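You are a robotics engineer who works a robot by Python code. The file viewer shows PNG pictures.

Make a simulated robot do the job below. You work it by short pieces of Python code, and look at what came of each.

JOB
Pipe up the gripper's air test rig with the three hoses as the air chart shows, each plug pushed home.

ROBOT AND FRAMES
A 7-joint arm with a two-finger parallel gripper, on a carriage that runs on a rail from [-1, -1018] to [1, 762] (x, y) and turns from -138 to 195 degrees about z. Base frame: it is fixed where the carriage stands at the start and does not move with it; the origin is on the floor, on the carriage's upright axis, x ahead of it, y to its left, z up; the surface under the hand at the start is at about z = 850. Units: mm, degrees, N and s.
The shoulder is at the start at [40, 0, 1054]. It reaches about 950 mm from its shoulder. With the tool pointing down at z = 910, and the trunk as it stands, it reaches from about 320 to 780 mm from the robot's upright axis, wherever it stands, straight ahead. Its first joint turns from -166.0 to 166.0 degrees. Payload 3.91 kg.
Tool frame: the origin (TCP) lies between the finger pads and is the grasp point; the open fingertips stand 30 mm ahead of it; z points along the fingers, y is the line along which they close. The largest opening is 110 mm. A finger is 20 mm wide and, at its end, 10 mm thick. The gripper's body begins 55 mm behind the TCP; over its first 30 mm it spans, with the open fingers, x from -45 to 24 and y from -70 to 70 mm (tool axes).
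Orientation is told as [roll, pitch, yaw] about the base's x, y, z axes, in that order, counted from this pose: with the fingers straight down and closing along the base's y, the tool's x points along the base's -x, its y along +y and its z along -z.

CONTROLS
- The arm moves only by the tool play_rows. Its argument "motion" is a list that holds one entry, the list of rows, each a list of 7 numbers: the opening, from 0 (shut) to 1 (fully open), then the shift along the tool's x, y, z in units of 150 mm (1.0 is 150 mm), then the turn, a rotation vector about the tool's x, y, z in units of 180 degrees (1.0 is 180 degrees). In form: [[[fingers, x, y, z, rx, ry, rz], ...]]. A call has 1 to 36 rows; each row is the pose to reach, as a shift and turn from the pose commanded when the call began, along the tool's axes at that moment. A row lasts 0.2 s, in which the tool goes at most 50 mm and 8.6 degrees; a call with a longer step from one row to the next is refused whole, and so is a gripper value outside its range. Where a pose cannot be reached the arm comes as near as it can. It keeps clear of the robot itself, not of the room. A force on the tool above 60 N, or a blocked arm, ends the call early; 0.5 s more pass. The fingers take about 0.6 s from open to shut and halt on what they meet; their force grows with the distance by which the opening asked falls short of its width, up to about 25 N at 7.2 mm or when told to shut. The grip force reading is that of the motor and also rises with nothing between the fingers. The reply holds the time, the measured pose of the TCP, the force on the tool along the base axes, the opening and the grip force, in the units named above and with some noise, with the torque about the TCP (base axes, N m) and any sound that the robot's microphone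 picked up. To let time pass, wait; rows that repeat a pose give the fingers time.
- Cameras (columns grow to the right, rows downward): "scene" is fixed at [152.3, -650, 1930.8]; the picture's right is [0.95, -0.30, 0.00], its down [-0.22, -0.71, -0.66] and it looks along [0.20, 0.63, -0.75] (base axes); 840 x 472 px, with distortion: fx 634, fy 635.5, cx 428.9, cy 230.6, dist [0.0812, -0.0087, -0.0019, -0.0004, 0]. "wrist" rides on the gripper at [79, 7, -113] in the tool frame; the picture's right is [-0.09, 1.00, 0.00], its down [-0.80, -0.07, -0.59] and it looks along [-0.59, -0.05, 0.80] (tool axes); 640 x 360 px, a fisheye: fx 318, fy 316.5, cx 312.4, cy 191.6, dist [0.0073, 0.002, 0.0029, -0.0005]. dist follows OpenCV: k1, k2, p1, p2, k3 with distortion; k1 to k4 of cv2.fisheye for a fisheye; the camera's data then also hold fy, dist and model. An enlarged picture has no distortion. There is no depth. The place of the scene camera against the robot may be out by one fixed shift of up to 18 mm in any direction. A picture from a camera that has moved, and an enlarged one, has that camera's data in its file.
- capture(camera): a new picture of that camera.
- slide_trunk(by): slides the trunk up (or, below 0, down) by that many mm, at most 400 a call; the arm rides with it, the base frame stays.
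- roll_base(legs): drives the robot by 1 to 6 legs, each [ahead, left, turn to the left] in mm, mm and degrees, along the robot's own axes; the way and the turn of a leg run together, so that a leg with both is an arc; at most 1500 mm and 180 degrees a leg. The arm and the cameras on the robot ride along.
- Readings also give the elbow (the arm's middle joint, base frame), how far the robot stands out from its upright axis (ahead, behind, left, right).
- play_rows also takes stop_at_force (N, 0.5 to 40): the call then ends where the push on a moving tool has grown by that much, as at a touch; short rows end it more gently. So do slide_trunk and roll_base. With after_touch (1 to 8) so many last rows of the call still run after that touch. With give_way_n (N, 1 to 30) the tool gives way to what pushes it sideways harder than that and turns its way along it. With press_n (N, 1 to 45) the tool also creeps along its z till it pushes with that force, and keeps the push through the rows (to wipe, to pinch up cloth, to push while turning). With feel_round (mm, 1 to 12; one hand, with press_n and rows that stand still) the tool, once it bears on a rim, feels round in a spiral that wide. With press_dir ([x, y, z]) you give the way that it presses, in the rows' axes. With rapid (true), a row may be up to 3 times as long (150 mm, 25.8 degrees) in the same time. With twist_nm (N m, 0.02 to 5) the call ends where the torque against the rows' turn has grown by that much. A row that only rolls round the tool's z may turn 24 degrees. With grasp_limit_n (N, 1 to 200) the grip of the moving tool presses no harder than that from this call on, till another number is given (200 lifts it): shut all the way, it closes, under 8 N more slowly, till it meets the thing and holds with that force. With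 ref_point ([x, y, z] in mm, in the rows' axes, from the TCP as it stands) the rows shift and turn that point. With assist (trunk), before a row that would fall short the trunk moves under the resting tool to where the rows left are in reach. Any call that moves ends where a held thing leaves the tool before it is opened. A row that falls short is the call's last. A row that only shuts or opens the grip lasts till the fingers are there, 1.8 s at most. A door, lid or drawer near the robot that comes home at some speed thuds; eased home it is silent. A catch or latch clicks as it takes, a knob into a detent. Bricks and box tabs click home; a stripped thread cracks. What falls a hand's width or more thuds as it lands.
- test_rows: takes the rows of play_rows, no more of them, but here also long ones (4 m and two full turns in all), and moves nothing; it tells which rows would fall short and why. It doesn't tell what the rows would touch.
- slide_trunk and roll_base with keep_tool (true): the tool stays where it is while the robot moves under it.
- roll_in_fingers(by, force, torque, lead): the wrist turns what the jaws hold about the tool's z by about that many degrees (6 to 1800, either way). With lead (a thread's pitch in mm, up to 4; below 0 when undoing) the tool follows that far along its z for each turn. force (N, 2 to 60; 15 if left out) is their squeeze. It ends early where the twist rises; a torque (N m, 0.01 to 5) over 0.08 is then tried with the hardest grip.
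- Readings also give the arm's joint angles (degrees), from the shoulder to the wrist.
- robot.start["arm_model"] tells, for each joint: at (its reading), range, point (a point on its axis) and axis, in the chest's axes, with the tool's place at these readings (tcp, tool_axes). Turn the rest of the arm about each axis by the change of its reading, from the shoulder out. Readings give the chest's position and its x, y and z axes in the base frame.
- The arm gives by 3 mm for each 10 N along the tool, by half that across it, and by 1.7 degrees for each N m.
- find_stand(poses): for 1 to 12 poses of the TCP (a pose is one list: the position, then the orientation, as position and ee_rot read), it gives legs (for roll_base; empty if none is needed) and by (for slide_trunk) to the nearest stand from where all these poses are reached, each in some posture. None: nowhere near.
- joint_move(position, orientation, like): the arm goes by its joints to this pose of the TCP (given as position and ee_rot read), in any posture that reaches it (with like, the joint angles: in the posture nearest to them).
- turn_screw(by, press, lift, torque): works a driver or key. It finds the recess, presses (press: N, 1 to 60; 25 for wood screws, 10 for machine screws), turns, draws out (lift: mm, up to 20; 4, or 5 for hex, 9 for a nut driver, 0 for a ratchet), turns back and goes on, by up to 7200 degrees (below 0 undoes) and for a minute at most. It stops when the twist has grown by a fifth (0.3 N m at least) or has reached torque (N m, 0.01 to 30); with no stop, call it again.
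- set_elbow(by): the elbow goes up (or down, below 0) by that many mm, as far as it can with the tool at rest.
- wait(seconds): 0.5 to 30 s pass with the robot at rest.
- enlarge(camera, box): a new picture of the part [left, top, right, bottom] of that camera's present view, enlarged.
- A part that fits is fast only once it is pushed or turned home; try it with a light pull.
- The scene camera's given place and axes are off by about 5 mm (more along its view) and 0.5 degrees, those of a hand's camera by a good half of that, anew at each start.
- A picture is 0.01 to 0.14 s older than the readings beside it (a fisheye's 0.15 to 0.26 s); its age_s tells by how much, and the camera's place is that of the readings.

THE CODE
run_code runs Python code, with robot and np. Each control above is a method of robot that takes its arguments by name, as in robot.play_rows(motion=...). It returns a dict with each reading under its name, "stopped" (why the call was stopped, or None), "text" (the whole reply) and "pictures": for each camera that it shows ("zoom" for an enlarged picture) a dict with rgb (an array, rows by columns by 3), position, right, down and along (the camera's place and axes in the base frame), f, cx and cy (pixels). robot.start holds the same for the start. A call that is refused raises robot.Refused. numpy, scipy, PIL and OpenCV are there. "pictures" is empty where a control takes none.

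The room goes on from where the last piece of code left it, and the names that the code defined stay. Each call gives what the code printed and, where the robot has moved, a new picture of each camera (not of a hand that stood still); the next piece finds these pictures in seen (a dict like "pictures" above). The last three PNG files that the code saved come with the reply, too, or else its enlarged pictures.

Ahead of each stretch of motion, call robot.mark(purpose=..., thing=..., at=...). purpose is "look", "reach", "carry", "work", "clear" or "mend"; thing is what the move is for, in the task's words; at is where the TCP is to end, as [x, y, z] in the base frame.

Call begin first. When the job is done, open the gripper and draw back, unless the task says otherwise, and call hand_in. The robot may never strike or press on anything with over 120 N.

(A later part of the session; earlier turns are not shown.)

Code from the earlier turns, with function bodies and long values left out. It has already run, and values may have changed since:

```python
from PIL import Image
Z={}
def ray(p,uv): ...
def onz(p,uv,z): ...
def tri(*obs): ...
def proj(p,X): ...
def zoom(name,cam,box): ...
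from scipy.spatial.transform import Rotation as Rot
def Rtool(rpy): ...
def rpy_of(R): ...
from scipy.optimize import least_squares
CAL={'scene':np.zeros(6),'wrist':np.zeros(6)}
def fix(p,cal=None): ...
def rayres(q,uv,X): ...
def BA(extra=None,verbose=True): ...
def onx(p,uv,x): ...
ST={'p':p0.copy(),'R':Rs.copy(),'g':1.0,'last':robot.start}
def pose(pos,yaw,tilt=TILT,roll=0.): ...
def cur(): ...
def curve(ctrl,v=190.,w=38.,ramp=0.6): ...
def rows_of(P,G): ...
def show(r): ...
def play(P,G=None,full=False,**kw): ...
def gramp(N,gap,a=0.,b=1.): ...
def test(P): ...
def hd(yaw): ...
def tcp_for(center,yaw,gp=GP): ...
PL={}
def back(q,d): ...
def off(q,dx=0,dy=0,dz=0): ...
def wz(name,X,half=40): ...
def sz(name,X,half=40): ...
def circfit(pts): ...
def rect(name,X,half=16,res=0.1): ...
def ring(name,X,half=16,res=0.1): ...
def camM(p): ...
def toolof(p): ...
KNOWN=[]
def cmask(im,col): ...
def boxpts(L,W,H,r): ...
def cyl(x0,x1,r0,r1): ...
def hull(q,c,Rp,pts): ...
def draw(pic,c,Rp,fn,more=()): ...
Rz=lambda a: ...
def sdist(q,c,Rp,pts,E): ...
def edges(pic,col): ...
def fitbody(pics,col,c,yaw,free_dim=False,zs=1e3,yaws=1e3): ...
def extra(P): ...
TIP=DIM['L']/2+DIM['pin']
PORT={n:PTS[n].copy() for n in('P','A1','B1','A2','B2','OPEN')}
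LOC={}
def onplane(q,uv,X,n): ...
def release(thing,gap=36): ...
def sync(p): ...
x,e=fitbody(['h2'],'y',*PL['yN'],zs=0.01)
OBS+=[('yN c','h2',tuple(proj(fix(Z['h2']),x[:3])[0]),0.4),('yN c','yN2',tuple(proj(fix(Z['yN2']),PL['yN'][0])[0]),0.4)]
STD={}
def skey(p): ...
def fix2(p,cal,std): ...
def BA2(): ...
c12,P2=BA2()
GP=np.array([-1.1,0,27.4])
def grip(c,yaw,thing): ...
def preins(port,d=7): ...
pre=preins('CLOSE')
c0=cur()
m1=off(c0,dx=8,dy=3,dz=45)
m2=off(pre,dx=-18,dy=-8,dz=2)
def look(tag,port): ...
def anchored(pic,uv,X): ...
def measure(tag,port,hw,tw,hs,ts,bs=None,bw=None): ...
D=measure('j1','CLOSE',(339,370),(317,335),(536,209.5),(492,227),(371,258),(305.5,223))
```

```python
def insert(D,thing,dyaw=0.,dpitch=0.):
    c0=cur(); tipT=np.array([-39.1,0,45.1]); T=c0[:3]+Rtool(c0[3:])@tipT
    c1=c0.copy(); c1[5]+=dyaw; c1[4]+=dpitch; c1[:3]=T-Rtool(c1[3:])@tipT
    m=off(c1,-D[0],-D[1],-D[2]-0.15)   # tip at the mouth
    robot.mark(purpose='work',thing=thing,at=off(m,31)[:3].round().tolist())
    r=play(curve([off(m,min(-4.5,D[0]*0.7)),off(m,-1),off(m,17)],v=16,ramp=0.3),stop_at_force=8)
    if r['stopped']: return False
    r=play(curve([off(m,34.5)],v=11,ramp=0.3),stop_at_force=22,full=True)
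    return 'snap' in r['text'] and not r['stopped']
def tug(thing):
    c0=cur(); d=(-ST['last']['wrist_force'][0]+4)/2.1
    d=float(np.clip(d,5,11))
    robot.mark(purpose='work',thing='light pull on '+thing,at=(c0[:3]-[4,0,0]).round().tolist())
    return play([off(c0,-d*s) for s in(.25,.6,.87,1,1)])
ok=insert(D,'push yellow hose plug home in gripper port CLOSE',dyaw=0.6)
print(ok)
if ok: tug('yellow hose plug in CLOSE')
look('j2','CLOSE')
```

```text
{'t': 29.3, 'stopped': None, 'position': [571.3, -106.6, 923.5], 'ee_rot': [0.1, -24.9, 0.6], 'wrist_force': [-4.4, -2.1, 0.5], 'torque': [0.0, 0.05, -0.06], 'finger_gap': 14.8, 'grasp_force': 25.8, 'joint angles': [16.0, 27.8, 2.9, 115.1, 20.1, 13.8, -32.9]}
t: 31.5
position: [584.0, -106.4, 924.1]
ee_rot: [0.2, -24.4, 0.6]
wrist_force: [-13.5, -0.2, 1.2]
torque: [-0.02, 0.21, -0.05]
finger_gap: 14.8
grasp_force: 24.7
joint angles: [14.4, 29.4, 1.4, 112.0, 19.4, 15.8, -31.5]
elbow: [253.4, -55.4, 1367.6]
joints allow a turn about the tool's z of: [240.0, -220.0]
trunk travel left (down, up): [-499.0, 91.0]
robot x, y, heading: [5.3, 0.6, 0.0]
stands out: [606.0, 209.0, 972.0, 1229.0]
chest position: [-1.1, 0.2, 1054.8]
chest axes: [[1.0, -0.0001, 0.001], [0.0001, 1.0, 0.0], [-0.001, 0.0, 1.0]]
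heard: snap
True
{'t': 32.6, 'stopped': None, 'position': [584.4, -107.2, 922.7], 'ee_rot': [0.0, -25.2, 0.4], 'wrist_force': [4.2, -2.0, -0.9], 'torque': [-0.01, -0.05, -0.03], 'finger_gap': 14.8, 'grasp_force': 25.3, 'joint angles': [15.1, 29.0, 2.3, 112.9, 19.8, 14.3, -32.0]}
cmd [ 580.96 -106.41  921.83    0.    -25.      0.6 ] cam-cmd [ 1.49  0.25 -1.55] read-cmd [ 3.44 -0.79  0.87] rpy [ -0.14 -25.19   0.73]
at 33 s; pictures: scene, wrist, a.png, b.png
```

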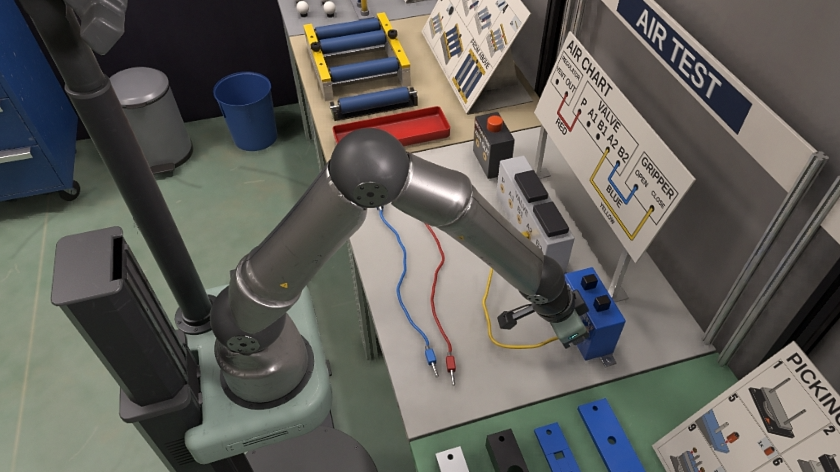

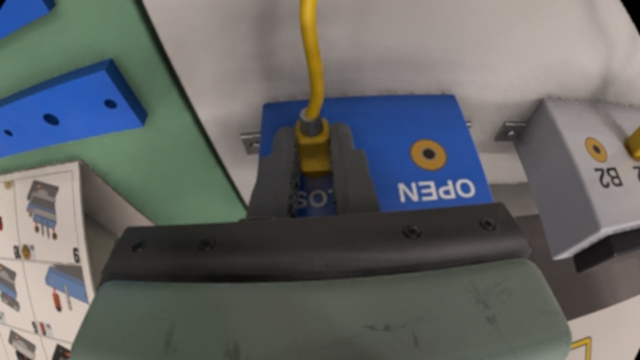

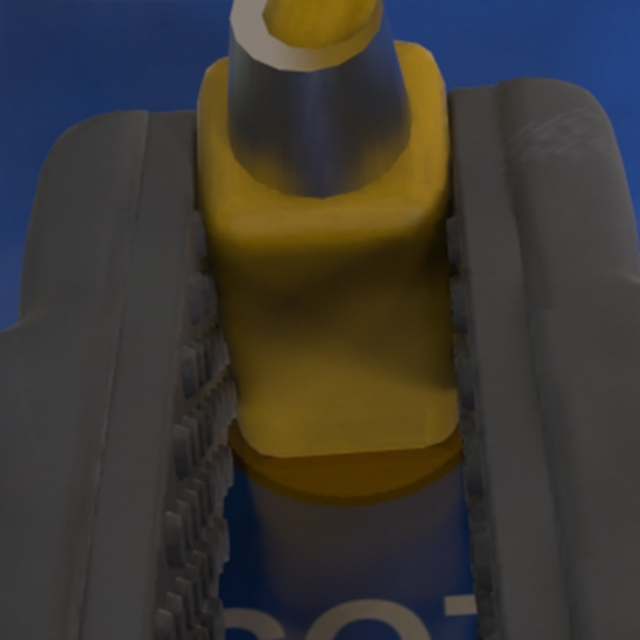

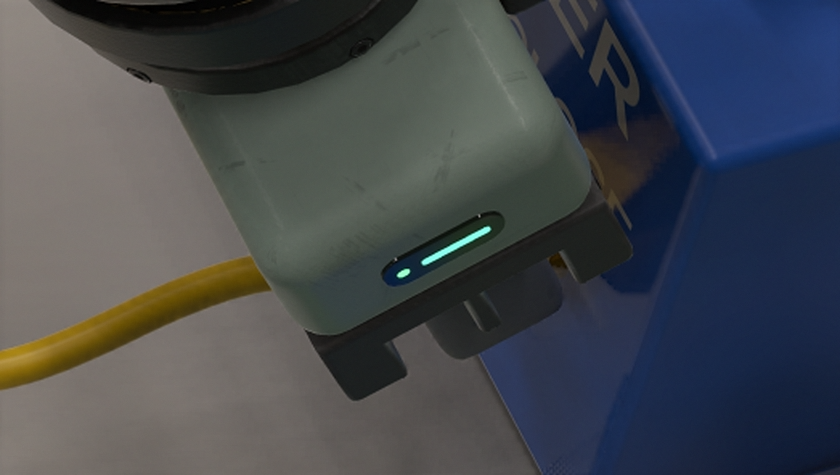

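```python
release('yellow hose plug in CLOSE')
d=P2['rF tip']-P2['rF hose']; PL['rF']=(P2['rF hose']+hd(82.5)*23.5,82.5)
g=tcp_for(*PL['rF'],GP); print(g)
robot.mark(purpose='reach',thing='red hose plug',at=g[:3].round().tolist())
c0=cur(); m1=back(c0,55); m2=off(back(c0,85),dx=-40,dy=60); m2[5]=12; m3=back(g,125); m3[5]-=6
r=play(curve([m1,m2,m3,back(g,45)],v=200))
def hover(tag,n):
    p=wz(tag,PL[n][0]+hd(PL[n][1])*5,50); sync(p)
    x,e=fitbody([tag],n[0],np.array([*PL[n][0][:2],855.3]),PL[n][1],zs=0.01);print('prior',PL[n],'fit',x[:4],e)
    draw(tag,x[:3],Rz(x[3]),'a.png'); return x
x=hover('h3','rF')
Image.fromarray(sz('tmp',PORT['CLOSE']-[15,0,0],25)['rgb']).save('b.png')
```

```text
{'t': 33.6, 'stopped': None, 'position': [584.4, -107.3, 922.6], 'ee_rot': [0.0, -25.3, 0.5], 'wrist_force': [0.6, 0.0, -0.1], 'torque': [-0.02, -0.03, -0.01], 'finger_gap': 36.3, 'grasp_force': 0.0, 'joint angles': [15.1, 29.1, 2.2, 112.9, 19.7, 14.3, -32.0]}
[426.14 331.74 879.43   0.   -25.    82.5 ]
{'t': 37.5, 'stopped': None, 'position': [425.8, 314.3, 922.1], 'ee_rot': [0.1, -25.1, 82.3], 'wrist_force': [1.0, -0.2, 1.1], 'torque': [0.03, -0.02, -0.04], 'finger_gap': 36.3, 'grasp_force': 0.0, 'joint angles': [-5.4, 29.3, 31.0, 119.3, 14.5, 19.5, -64.2]}
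cmd [423.66 312.89 920.21  -0.   -25.    82.5 ] cam-cmd [-0.58 -1.18 -0.28] read-cmd [2.14 1.41 1.89] rpy [  0.05 -24.89  82.27]
prior (array([427.78, 344.21, 855.06]), 82.5) fit [428.34 343.42 855.3   82.66] 0.04594762882288168
at 38 s; pictures: scene, wrist, a.png, b.png
```

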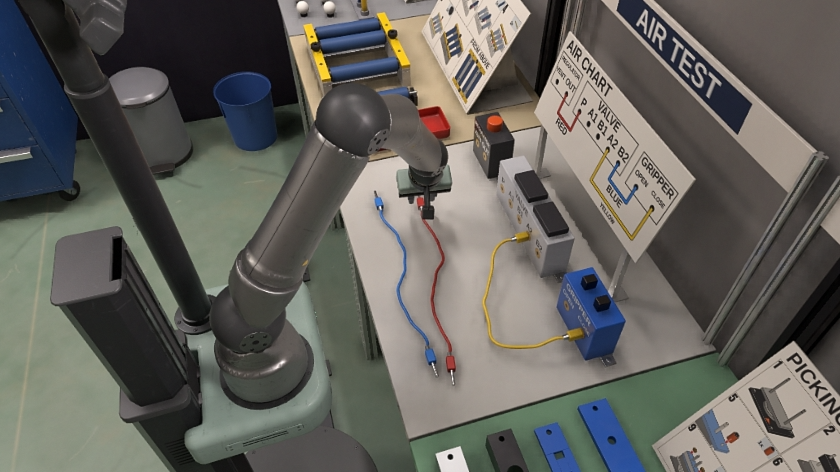

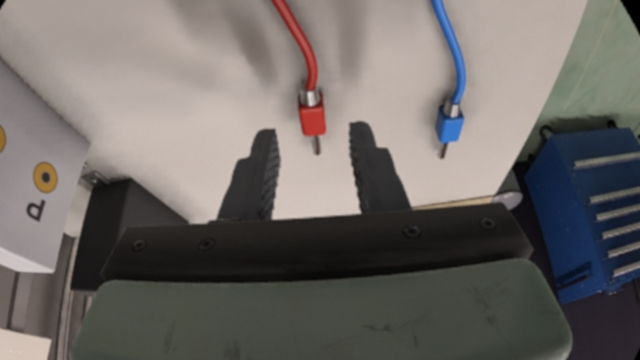

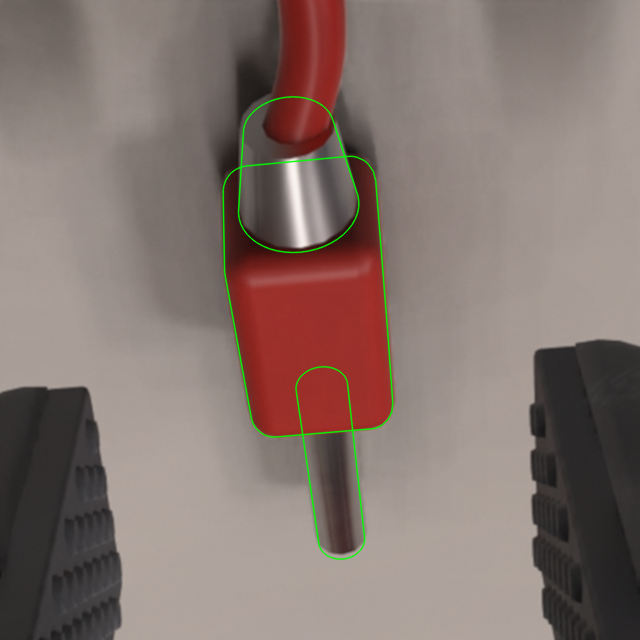

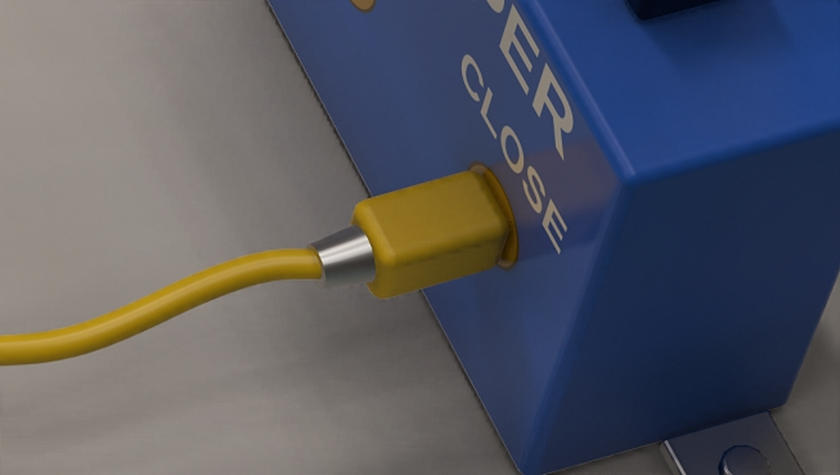

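```python
def incmd(tag,x):
    p=Z[tag]; q=fix(p); a=toolof(p)[0]-cur()[:3]; uv=proj(q,x[:3])[0]; q['position']=q['position']-a
    return onz(q,uv,855.3)
c=incmd('h3',x);print(c)
grip(c,82.8,'red hose plug')
def preins(port,d=7): return off(tcp_for(PORT[port]-[TIP+d,0,0],0,GP),dz=0.3)
pre=preins('OUT')
robot.mark(purpose='carry',thing='red hose plug to regulator port OUT',at=pre[:3].round().tolist())
c0=cur(); m1=off(c0,dx=5,dy=15,dz=45); m1[5]-=6; m2=off(pre,dx=-40,dy=0,dz=2); m2[5]=12
r=play(curve([m1,m2,pre],v=120))
look('k1','OUT')
```

```text
[428.98 344.87 855.3 ]
grasp [427.41 332.39 879.67   0.   -25.    82.8 ]
{'t': 38.9, 'stopped': None, 'position': [428.0, 332.0, 881.9], 'ee_rot': [0.1, -25.1, 82.7], 'wrist_force': [-0.7, 0.4, 0.5], 'torque': [-0.02, 0.01, -0.02], 'finger_gap': 36.3, 'grasp_force': 0.2, 'joint angles': [-9.5, 35.4, 28.7, 117.2, 12.8, 15.1, -63.3]}
{'t': 39.5, 'stopped': None, 'position': [428.7, 333.7, 881.5], 'ee_rot': [0.1, -25.1, 82.7], 'wrist_force': [-0.6, 0.6, -0.6], 'torque': [0.02, -0.02, 0.02], 'finger_gap': 14.9, 'grasp_force': 25.2, 'joint angles': [-9.7, 35.5, 28.6, 117.1, 12.7, 15.1, -63.2]}
{'t': 42.9, 'stopped': None, 'position': [546.5, 409.9, 924.3], 'ee_rot': [0.0, -25.2, 0.1], 'wrist_force': [0.2, -0.4, -0.5], 'torque': [-0.01, -0.02, 0.0], 'finger_gap': 15.0, 'grasp_force': 25.3, 'joint angles': [-70.6, 49.6, -40.9, 87.1, 21.6, 34.2, 30.0]}
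cmd [545.47 409.9  922.46   0.   -25.     0.  ] cam-cmd [-0.86  0.66  0.68] read-cmd [ 1.03 -0.    1.84] rpy [ -0.25 -25.12   0.26]
at 43 s; pictures: scene, wrist, a.png, b.png
```

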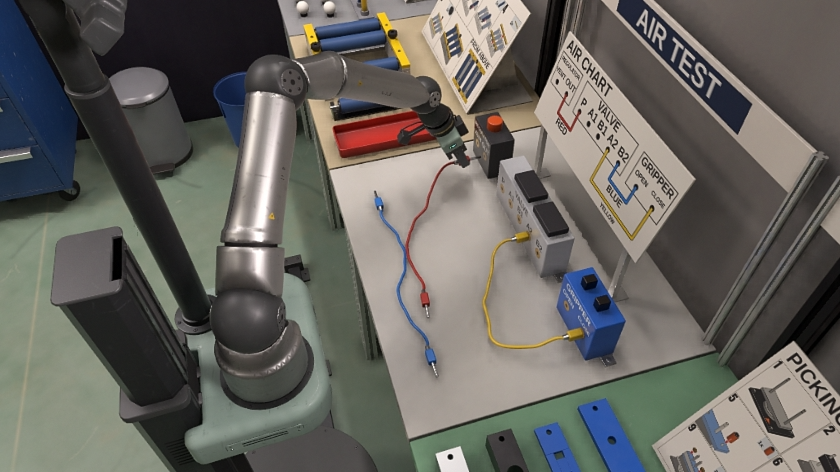

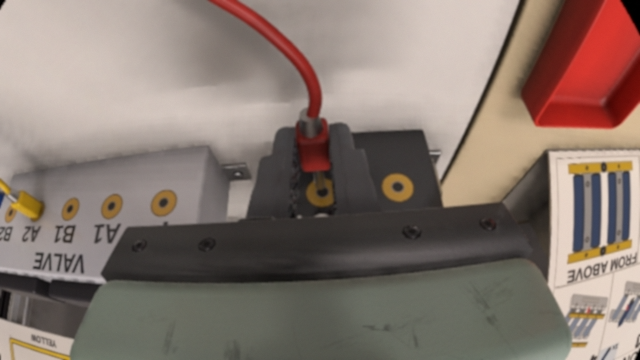

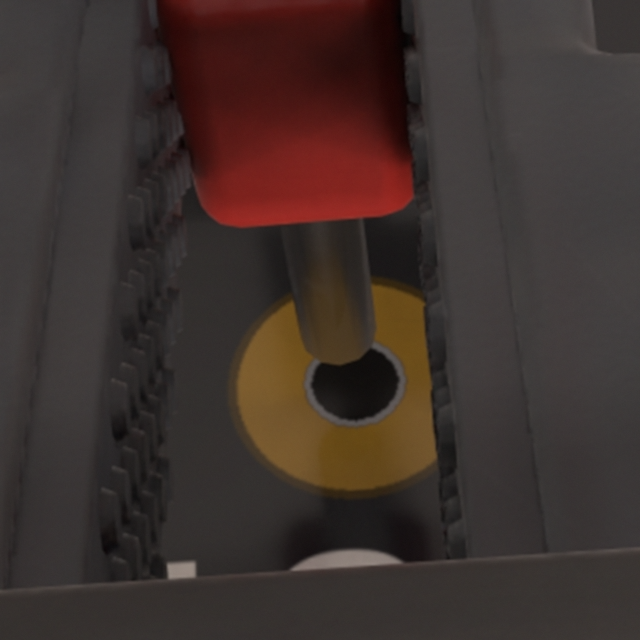

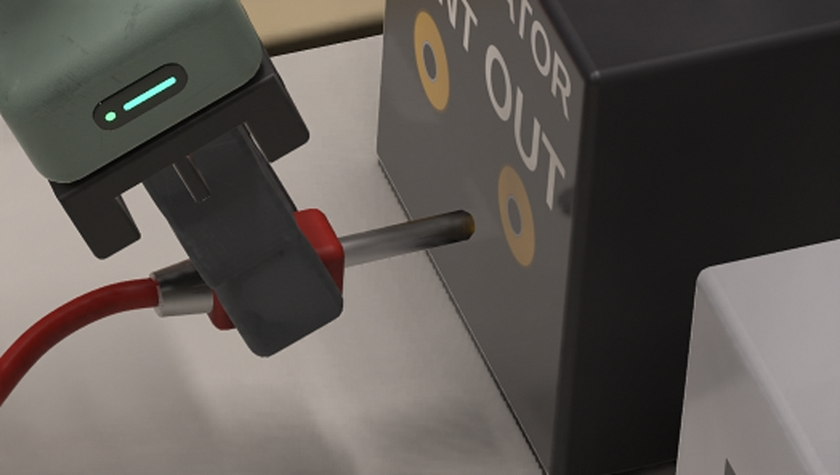

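```python
D=measure('k1','OUT',(355.5,384),(338.5,333),(516,215),(465,225.5),(347,249.5),(321.5,221))
assert abs(D[1])<2.5 and abs(D[2])<2.5 and -13<D[0]<-6
ok=insert(D,'push red hose plug home in regulator port OUT')
print(ok)
if ok: tug('red hose plug in OUT')
look('k2','OUT')
Image.fromarray(zoom('rN2','scene',[385,270,475,325])['rgb']).save('c.png')
```

```text
shift w [-0.47 -2.45 -0.75] s [-0.15 -0.01 -0.07]
tip-port [-11.38  -0.93   1.11] [0.1, 0.1] dist from cam 197.59252277594297
pitch -0.35625762781422526
yaw 0.7690736865391571
{'t': 45.5, 'stopped': None, 'position': [572.2, 410.7, 923.8], 'ee_rot': [-0.1, -25.2, 0.0], 'wrist_force': [-5.7, -2.3, 2.6], 'torque': [-0.03, -0.05, -0.14], 'finger_gap': 14.9, 'grasp_force': 24.7, 'joint angles': [-66.9, 52.0, -39.8, 81.7, 21.8, 36.4, 29.2]}
t: 47.8
position: [585.2, 411.1, 923.4]
ee_rot: [-0.3, -24.5, -0.1]
wrist_force: [-18.0, -2.0, 3.0]
torque: [-0.02, 0.18, -0.17]
finger_gap: 14.9
grasp_force: 24.8
joint angles: [-64.7, 53.2, -39.0, 78.4, 21.9, 38.4, 28.6]
elbow: [197.7, 280.8, 1258.8]
joints allow a turn about the tool's z of: [170.0, -250.0]
trunk travel left (down, up): [-500.0, 90.0]
robot x, y, heading: [5.3, 0.6, 0.0]
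stands out: [607.0, 209.0, 972.0, 1229.0]
chest position: [-0.6, -1.2, 1054.7]
chest axes: [[1.0, 0.0003, 0.0013], [-0.0003, 1.0, 0.0003], [-0.0013, -0.0003, 1.0]]
heard: snap
True
{'t': 48.9, 'stopped': None, 'position': [584.9, 410.4, 922.7], 'ee_rot': [0.0, -25.7, 0.1], 'wrist_force': [8.1, 1.7, 0.5], 'torque': [0.0, -0.16, 0.01], 'finger_gap': 14.9, 'grasp_force': 24.8, 'joint angles': [-65.5, 52.7, -39.4, 79.9, 21.7, 36.5, 28.8]}
cmd [580.88 410.83 921.21   0.   -25.     0.  ] cam-cmd [ 3.66 -0.56  0.75] read-cmd [ 4.02 -0.43  1.49] rpy [ -0.08 -25.56   0.11]
at 49 s; pictures: scene, wrist, a.png, b.png, c.png
```

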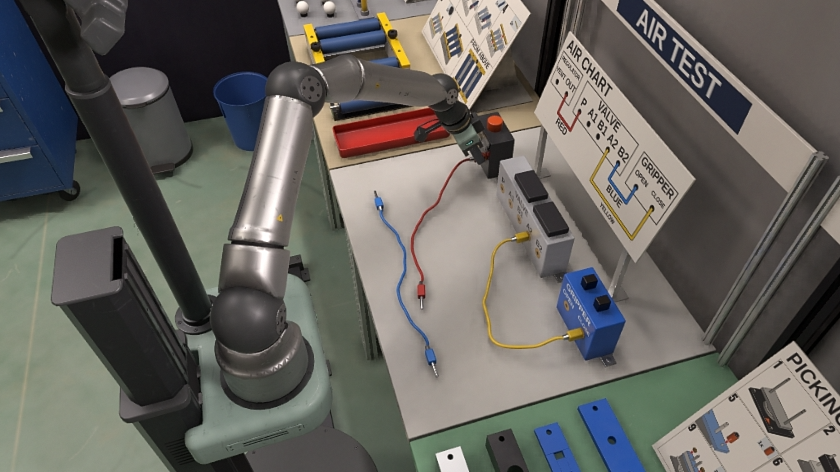

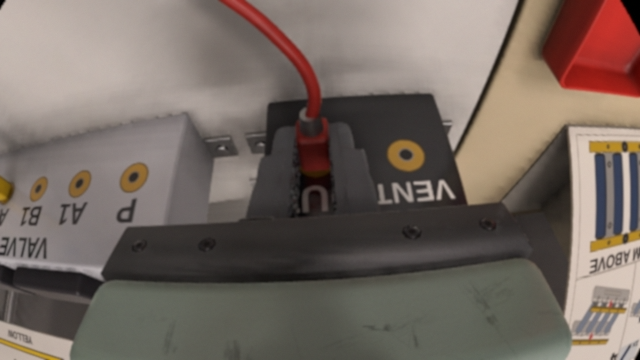

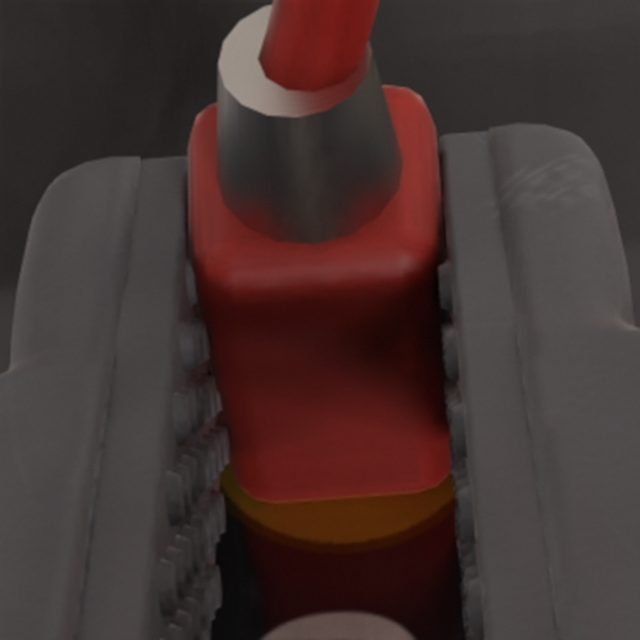

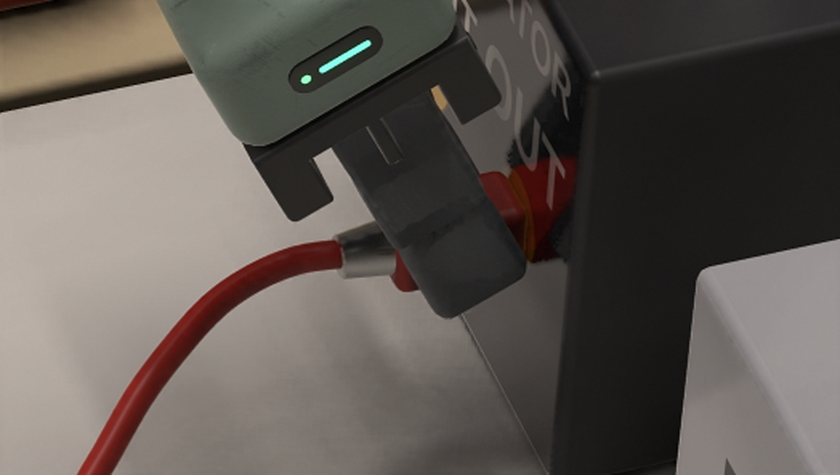

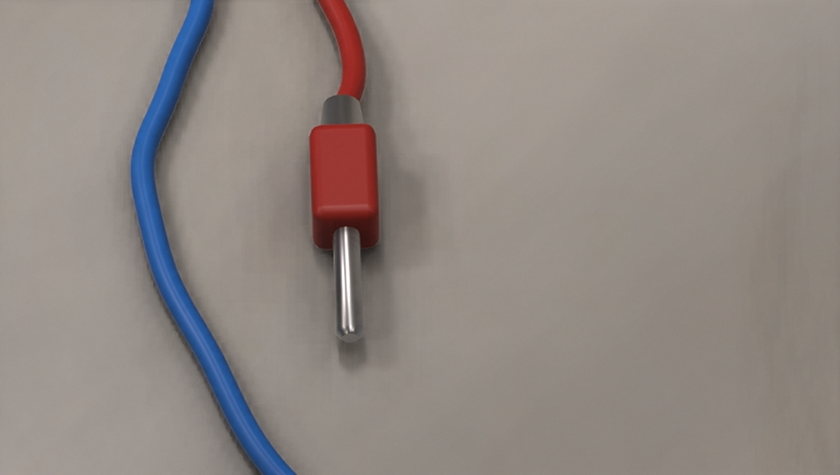

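```python
q=fix(Z['rN2']); a=onz(q,(341,108),855.3); b=onz(q,(349.5,336),855.3); yaw=np.degrees(np.arctan2(*(b-a)[1::-1])); print(a,b,yaw,np.linalg.norm(b-a))
x,e=fitbody(['rN2'],'r',a+hd(yaw)*23.7,yaw,zs=0.01);print(x,e)
print('blue hose',onz(q,(150,150),851),onz(q,(160,250),851))
PL['rN']=(x[:3],(x[3]+yaw)/2)
g=tcp_for(*PL['rN'],GP); print(g)
c0=cur(); m1=back(c0,55); m2=off(back(c0,90),dx=-35,dy=-45); m2[5]=-14; m3=back(g,125); m3[5]+=8
Pn=curve([m1,m2,m3,back(g,45)],v=200); print(len(Pn))
pre=preins('P')
test(list(Pn)+[g,off(g,dz=45),pre])
```

```text
[363.15 124.09 855.3 ] [346.09  59.79 855.3 ] -104.85807526261706 66.52043450496853
[ 357.26  101.75  855.3  -104.46   27.4    15.6    15.7     2.6 ] 0.09836031764889057
blue hose [316.38 128.73 851.  ] [310.9   99.59 851.  ]
[ 360.44  113.92  879.67    0.    -25.   -104.66]
19
every row is in reach
at 49 s; pictures: scene, wrist
```

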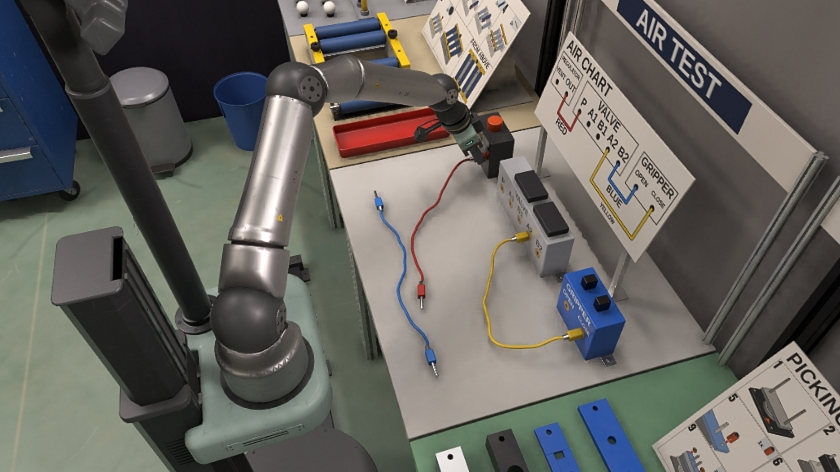

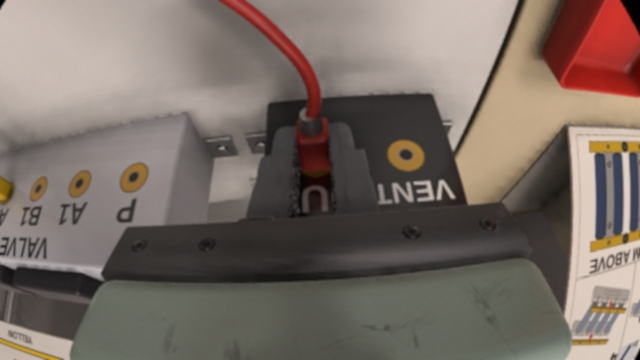

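```python
release('red hose plug in OUT',34)
robot.mark(purpose='reach',thing='red hose, second plug',at=g[:3].round().tolist())
r=play(Pn)
x=hover('h4','rN'); print(incmd('h4',x))
Image.fromarray(sz('tmp',PORT['OUT']-[15,0,0],25)['rgb']).save('b.png')
```

```text
{'t': 49.9, 'stopped': None, 'position': [584.4, 411.1, 923.0], 'ee_rot': [-0.1, -25.7, 0.0], 'wrist_force': [0.8, -0.1, -0.1], 'torque': [0.02, 0.02, 0.02], 'finger_gap': 33.8, 'grasp_force': 0.1, 'joint angles': [-65.6, 52.8, -39.4, 79.9, 21.6, 36.5, 29.0]}
{'t': 54.0, 'stopped': None, 'position': [366.6, 132.2, 922.4], 'ee_rot': [-0.1, -25.0, -104.9], 'wrist_force': [0.9, 0.6, 0.5], 'torque': [-0.04, 0.01, -0.01], 'finger_gap': 33.8, 'grasp_force': 0.0, 'joint angles': [-88.3, 51.1, -73.5, 124.3, 32.5, 58.1, 99.0]}
cmd [ 365.26  132.32  920.45    0.    -25.   -104.66] cam-cmd [-0.02 -0.73 -0.03] read-cmd [ 1.34 -0.12  1.95] rpy [  -0.25  -24.91 -104.74]
prior (array([357.26, 101.75, 855.3 ]), np.float64(-104.65912303654135)) fit [ 357.96  102.11  855.3  -105.26] 0.04353398869871618
[358.   102.82 855.3 ]
at 54 s; pictures: scene, wrist, a.png, b.png
```

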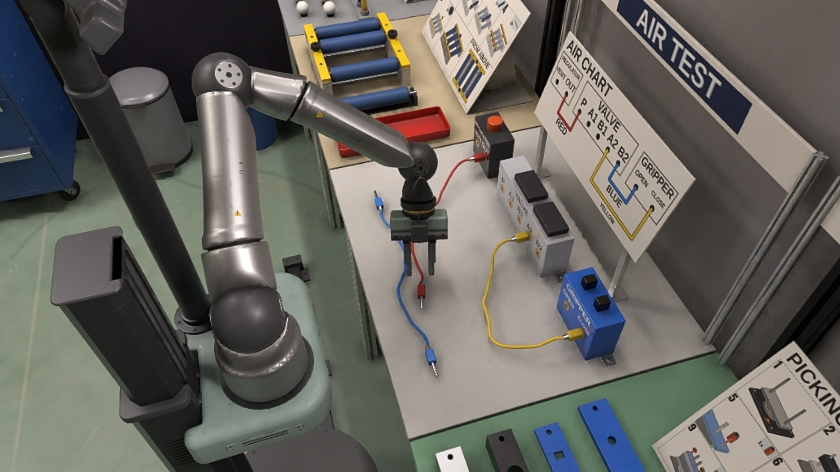

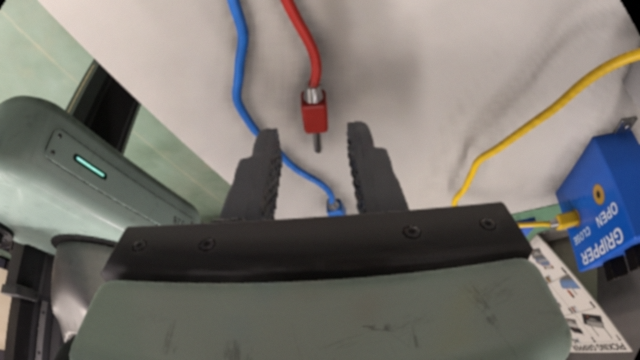

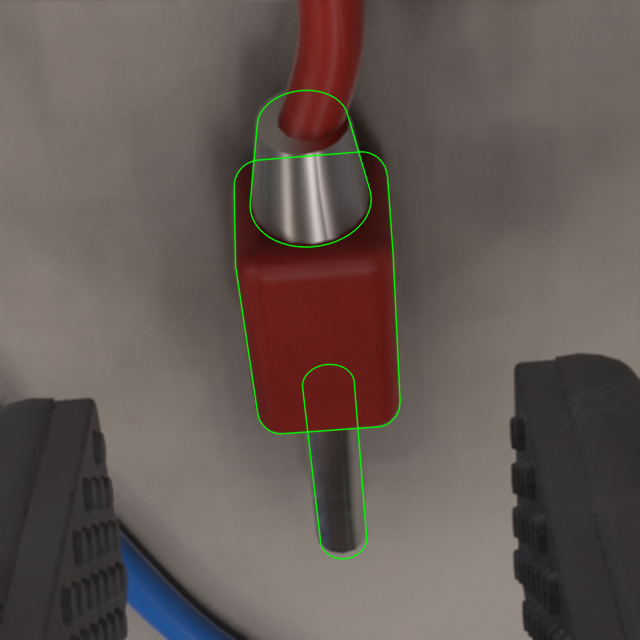

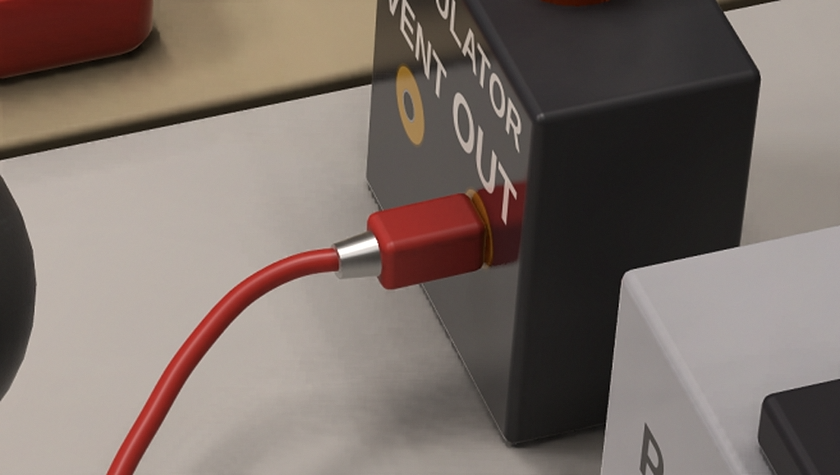

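```python
grip(incmd('h4',x),-105.1,'red hose, second plug')
pre=off(preins('P',6),dz=-0.7,dy=0.7)
robot.mark(purpose='carry',thing='red hose plug to valve port P',at=pre[:3].round().tolist())
c0=cur(); m1=off(c0,dx=18,dy=8,dz=55); m1[5]+=7; m2=pose([470,205,938],-55); m3=off(pre,dx=-25,dy=-12,dz=2); m3[5]=-8
r=play(curve([m1,m2,m3,pre],v=120))
look('l1','P')
```

```text
grasp [ 361.27  114.96  879.67    0.    -25.   -105.1 ]
{'t': 55.5, 'stopped': None, 'position': [362.1, 114.8, 881.2], 'ee_rot': [-0.1, -25.0, -104.8], 'wrist_force': [-0.3, 0.6, 0.2], 'torque': [0.0, 0.03, -0.01], 'finger_gap': 33.8, 'grasp_force': 0.0, 'joint angles': [-84.2, 53.2, -68.1, 127.0, 36.5, 51.7, 96.2]}
{'t': 56.0, 'stopped': None, 'position': [362.2, 114.6, 881.3], 'ee_rot': [0.0, -25.0, -105.3], 'wrist_force': [-0.4, -1.2, 0.8], 'torque': [-0.02, -0.02, -0.04], 'finger_gap': 15.1, 'grasp_force': 25.3, 'joint angles': [-84.1, 53.3, -68.1, 127.0, 36.6, 51.8, 96.5]}
{'t': 60.2, 'stopped': None, 'position': [548.1, 296.1, 923.8], 'ee_rot': [0.0, -24.9, -0.1], 'wrist_force': [-0.1, -0.6, -0.1], 'torque': [-0.03, -0.01, -0.01], 'finger_gap': 15.0, 'grasp_force': 25.5, 'joint angles': [-61.2, 39.0, -34.8, 103.5, 16.6, 22.8, 22.6]}
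cmd [546.7  295.79 921.74   0.   -25.     0.  ] cam-cmd [ 0.48  0.98 -0.63] read-cmd [1.4  0.31 2.06] rpy [ -0.09 -24.87  -0.08]
at 60 s; pictures: scene, wrist, a.png, b.png
```

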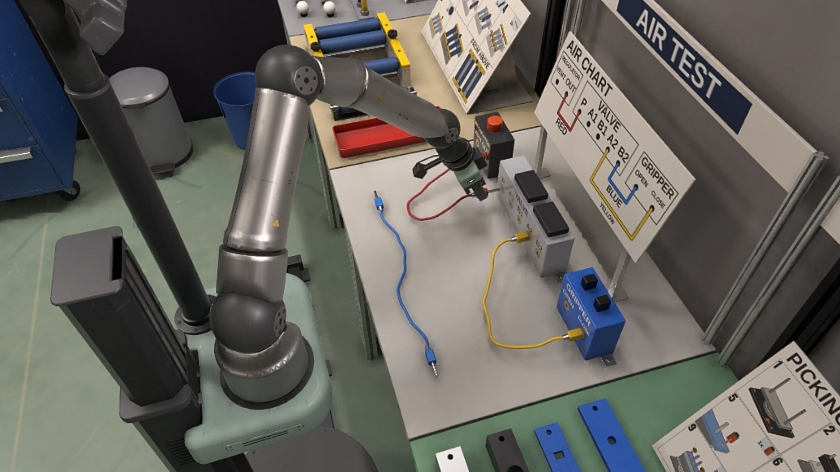

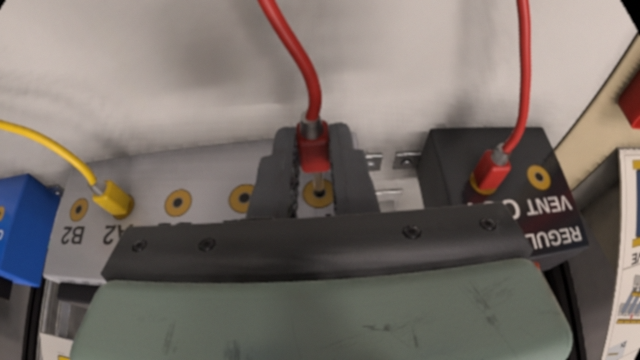

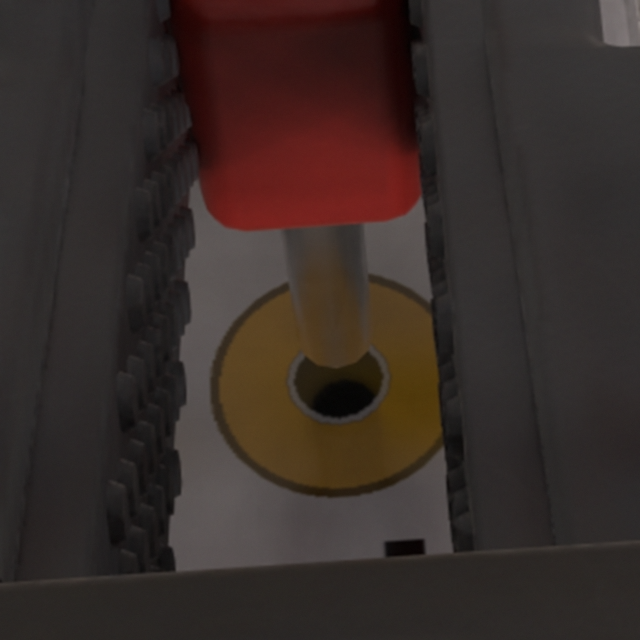

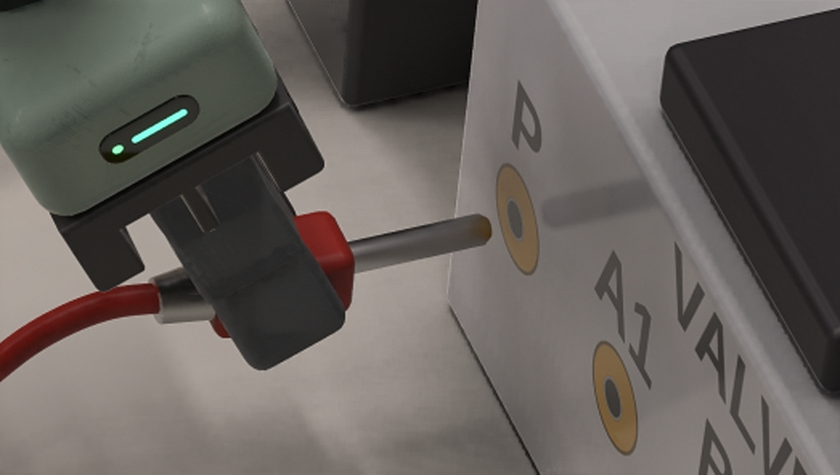

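```python
def tug(thing):
    c0=cur(); d=float(np.clip((-ST['last']['wrist_force'][0]+4)/2.3,5,10))
    robot.mark(purpose='work',thing='light pull on '+thing,at=(c0[:3]-[4,0,0]).round().tolist())
    return play([off(c0,-d*s) for s in(.25,.6,.87,1)])
D=measure('l1','P',(338.5,381),(334,336),(516.5,218.5),(482,229.5),(356,256),(323,227))
assert abs(D[1])<2.5 and abs(D[2])<2.5 and -13<D[0]<-5
ok=insert(D,'push red hose plug home in valve port P')
print(ok)
if ok: tug('red hose plug in P')
look('l2','P')
Image.fromarray(zoom('bN2','scene',[385,332,475,387])['rgb']).save('c.png')
```

```text
shift w [-0.12 -1.19 -0.12] s [ 0.1  -0.02  0.02]
tip-port [-7.    0.   -0.68] [0.2, 0.2] dist from cam 199.27762332185782
pitch -0.5220840593961731
yaw -1.3501721908914044
{'t': 62.7, 'stopped': None, 'position': [570.7, 294.9, 923.7], 'ee_rot': [0.0, -24.8, -0.1], 'wrist_force': [-2.6, -0.1, -0.9], 'torque': [0.02, 0.08, 0.03], 'finger_gap': 15.0, 'grasp_force': 24.6, 'joint angles': [-58.0, 40.7, -33.5, 99.4, 16.9, 24.8, 21.3]}
t: 64.8
position: [584.3, 295.2, 924.4]
ee_rot: [-0.1, -24.4, 0.0]
wrist_force: [-12.6, -1.9, 1.4]
torque: [-0.03, 0.19, -0.05]
finger_gap: 15.0
grasp_force: 25.6
joint angles: [-56.1, 42.1, -32.7, 96.3, 17.1, 26.6, 20.7]
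elbow: [212.0, 218.1, 1317.2]
joints allow a turn about the tool's z of: [190.0, -250.0]
trunk travel left (down, up): [-500.0, 90.0]
robot x, y, heading: [5.3, 0.6, 0.0]
stands out: [605.0, 209.0, 972.0, 1229.0]
chest position: [-0.6, -0.2, 1054.3]
chest axes: [[1.0, 0.0001, 0.0009], [-0.0001, 1.0, 0.0001], [-0.0009, -0.0001, 1.0]]
heard: snap
True
{'t': 65.7, 'stopped': None, 'position': [584.0, 295.1, 923.9], 'ee_rot': [0.0, -25.0, -0.1], 'wrist_force': [2.6, -0.9, 0.1], 'torque': [0.02, -0.01, 0.06], 'finger_gap': 15.0, 'grasp_force': 24.8, 'joint angles': [-56.5, 41.8, -32.9, 97.1, 17.0, 25.5, 20.9]}
cmd [580.98 295.78 922.27   0.   -25.     0.  ] cam-cmd [ 2.13  0.16 -0.36] read-cmd [ 3.02 -0.68  1.63] rpy [ -0.02 -24.97  -0.01]
at 66 s; pictures: scene, wrist, a.png, b.png, c.png
```

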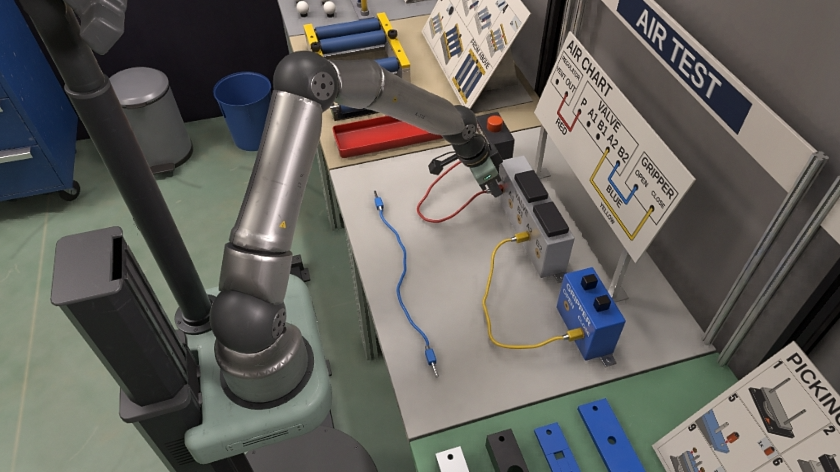

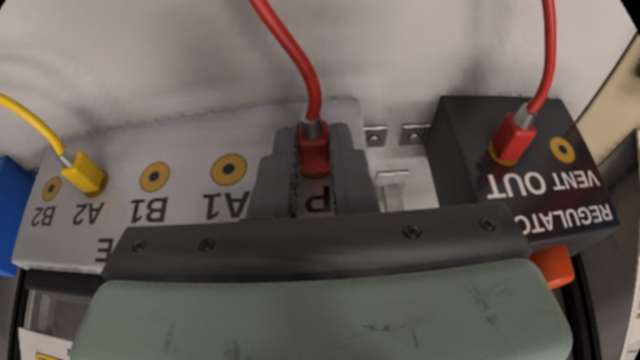

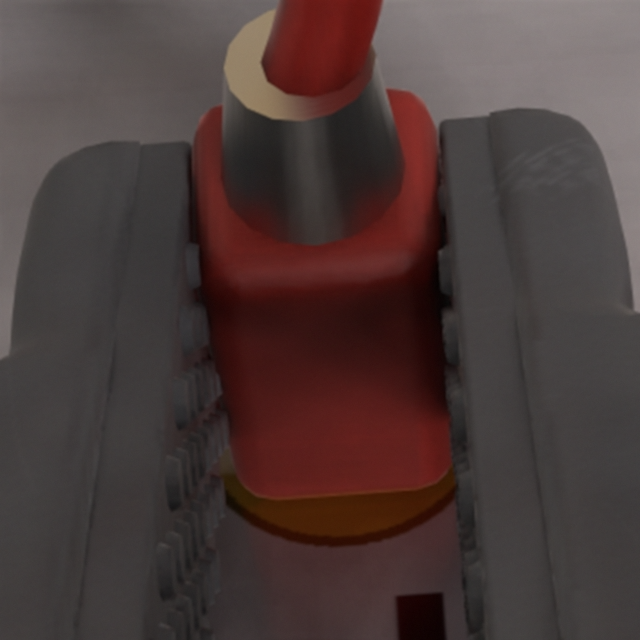

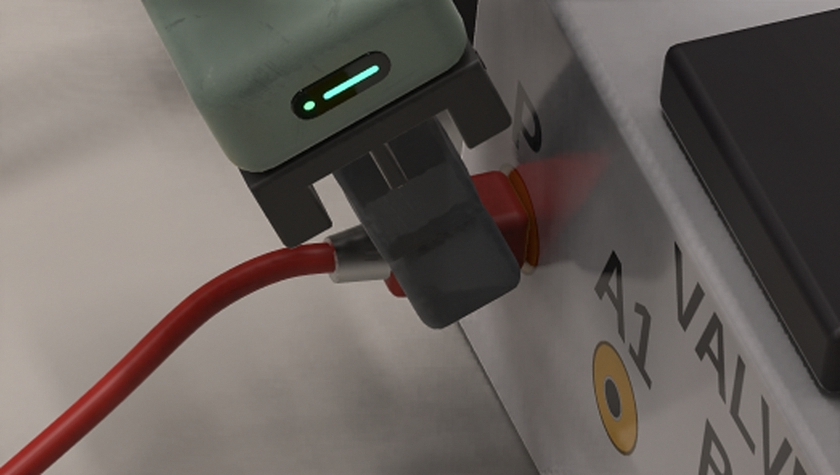

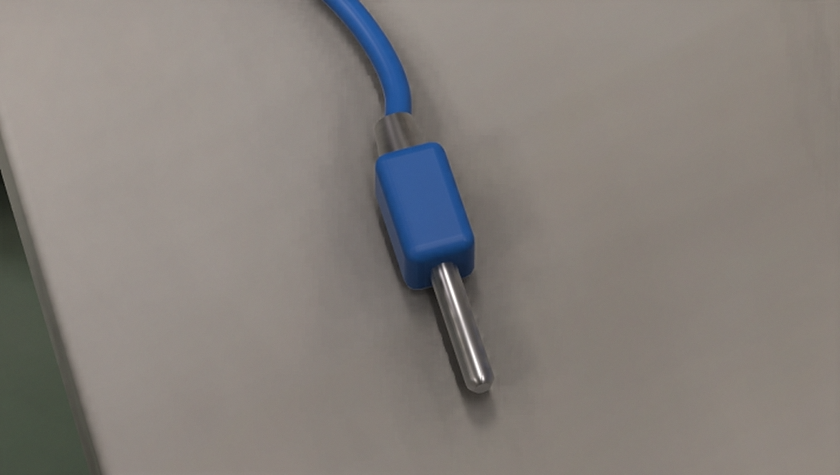

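```python
x,e=fitbody(['bN2'],'b',np.array([331,-49.5,855.3]),-91.7,zs=0.01);print(x,e)
PL['bN']=(x[:3],(x[3]-91.7)/2)
g=tcp_for(*PL['bN'],GP); print(g)
c0=cur(); m1=back(c0,55); m2=off(back(c0,90),dx=-35,dy=-45); m2[5]=-12; m3=back(g,125); m3[5]+=8
Pn=curve([m1,m2,m3,back(g,45)],v=200); print(len(Pn))
pre=preins('OPEN')
test(list(Pn)+[back(g,20),g,off(g,dx=10,dz=50),pre])
```

```text
[331.66 -49.83 855.3  -91.57  27.4   15.6   15.7    2.6 ] 0.3077395839462333
[332.02 -37.26 879.67   0.   -25.   -91.64]
18
every row is in reach
at 66 s; pictures: scene, wrist
```

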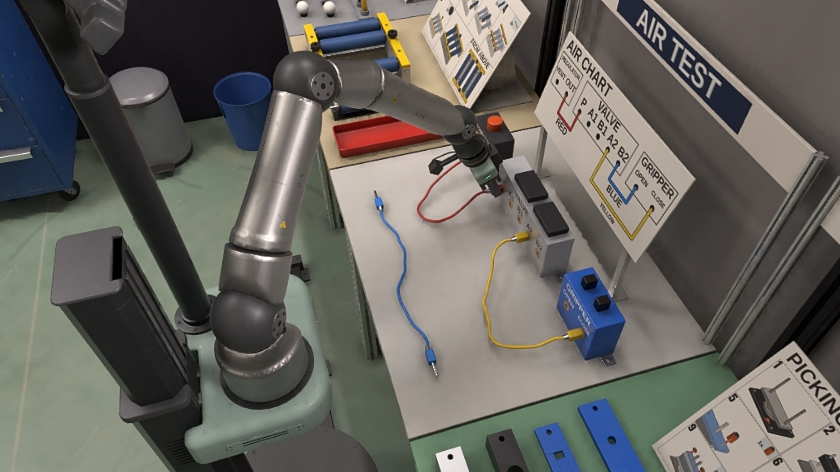

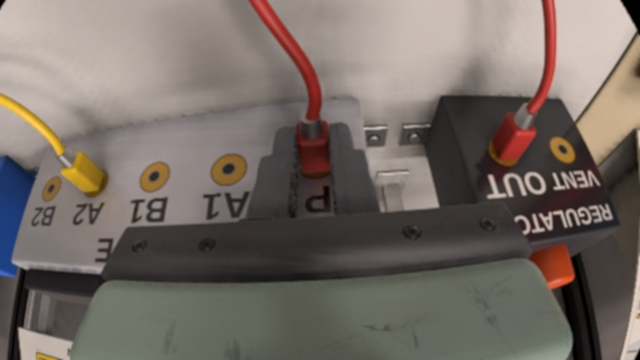

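```python
release('red hose plug in P',34)
robot.mark(purpose='reach',thing='blue hose plug',at=g[:3].round().tolist())
r=play(Pn)
x=hover('h5','bN'); print(incmd('h5',x))
Image.fromarray(sz('tmp',PORT['P']-[15,0,0],25)['rgb']).save('b.png')
```

```text
{'t': 66.3, 'stopped': None, 'position': [582.0, 293.6, 923.6], 'ee_rot': [0.0, -25.1, -0.1], 'wrist_force': [-0.9, -0.6, 0.5], 'torque': [0.01, 0.0, 0.01], 'finger_gap': 33.8, 'grasp_force': 0.0, 'joint angles': [-56.6, 41.7, -32.9, 97.4, 16.9, 25.3, 20.9]}
{'t': 70.3, 'stopped': None, 'position': [334.5, -20.4, 922.9], 'ee_rot': [-0.1, -25.0, -91.7], 'wrist_force': [0.1, -0.5, 1.6], 'torque': [0.01, 0.0, -0.01], 'finger_gap': 33.8, 'grasp_force': 0.1, 'joint angles': [-78.9, 36.5, -76.4, 142.8, 20.1, 32.1, 78.9]}
cmd [332.57 -18.25 920.45   0.   -25.   -91.64] cam-cmd [ 0.05 -1.27 -0.1 ] read-cmd [ 1.93 -2.15  2.45] rpy [ -0.2  -24.93 -91.53]
prior (array([331.66, -49.83, 855.3 ]), np.float64(-91.63522961719505)) fit [331.64 -49.55 855.3  -90.78] 0.03965475698352214
[331.6  -48.39 855.3 ]
at 70 s; pictures: scene, wrist, a.png, b.png
```

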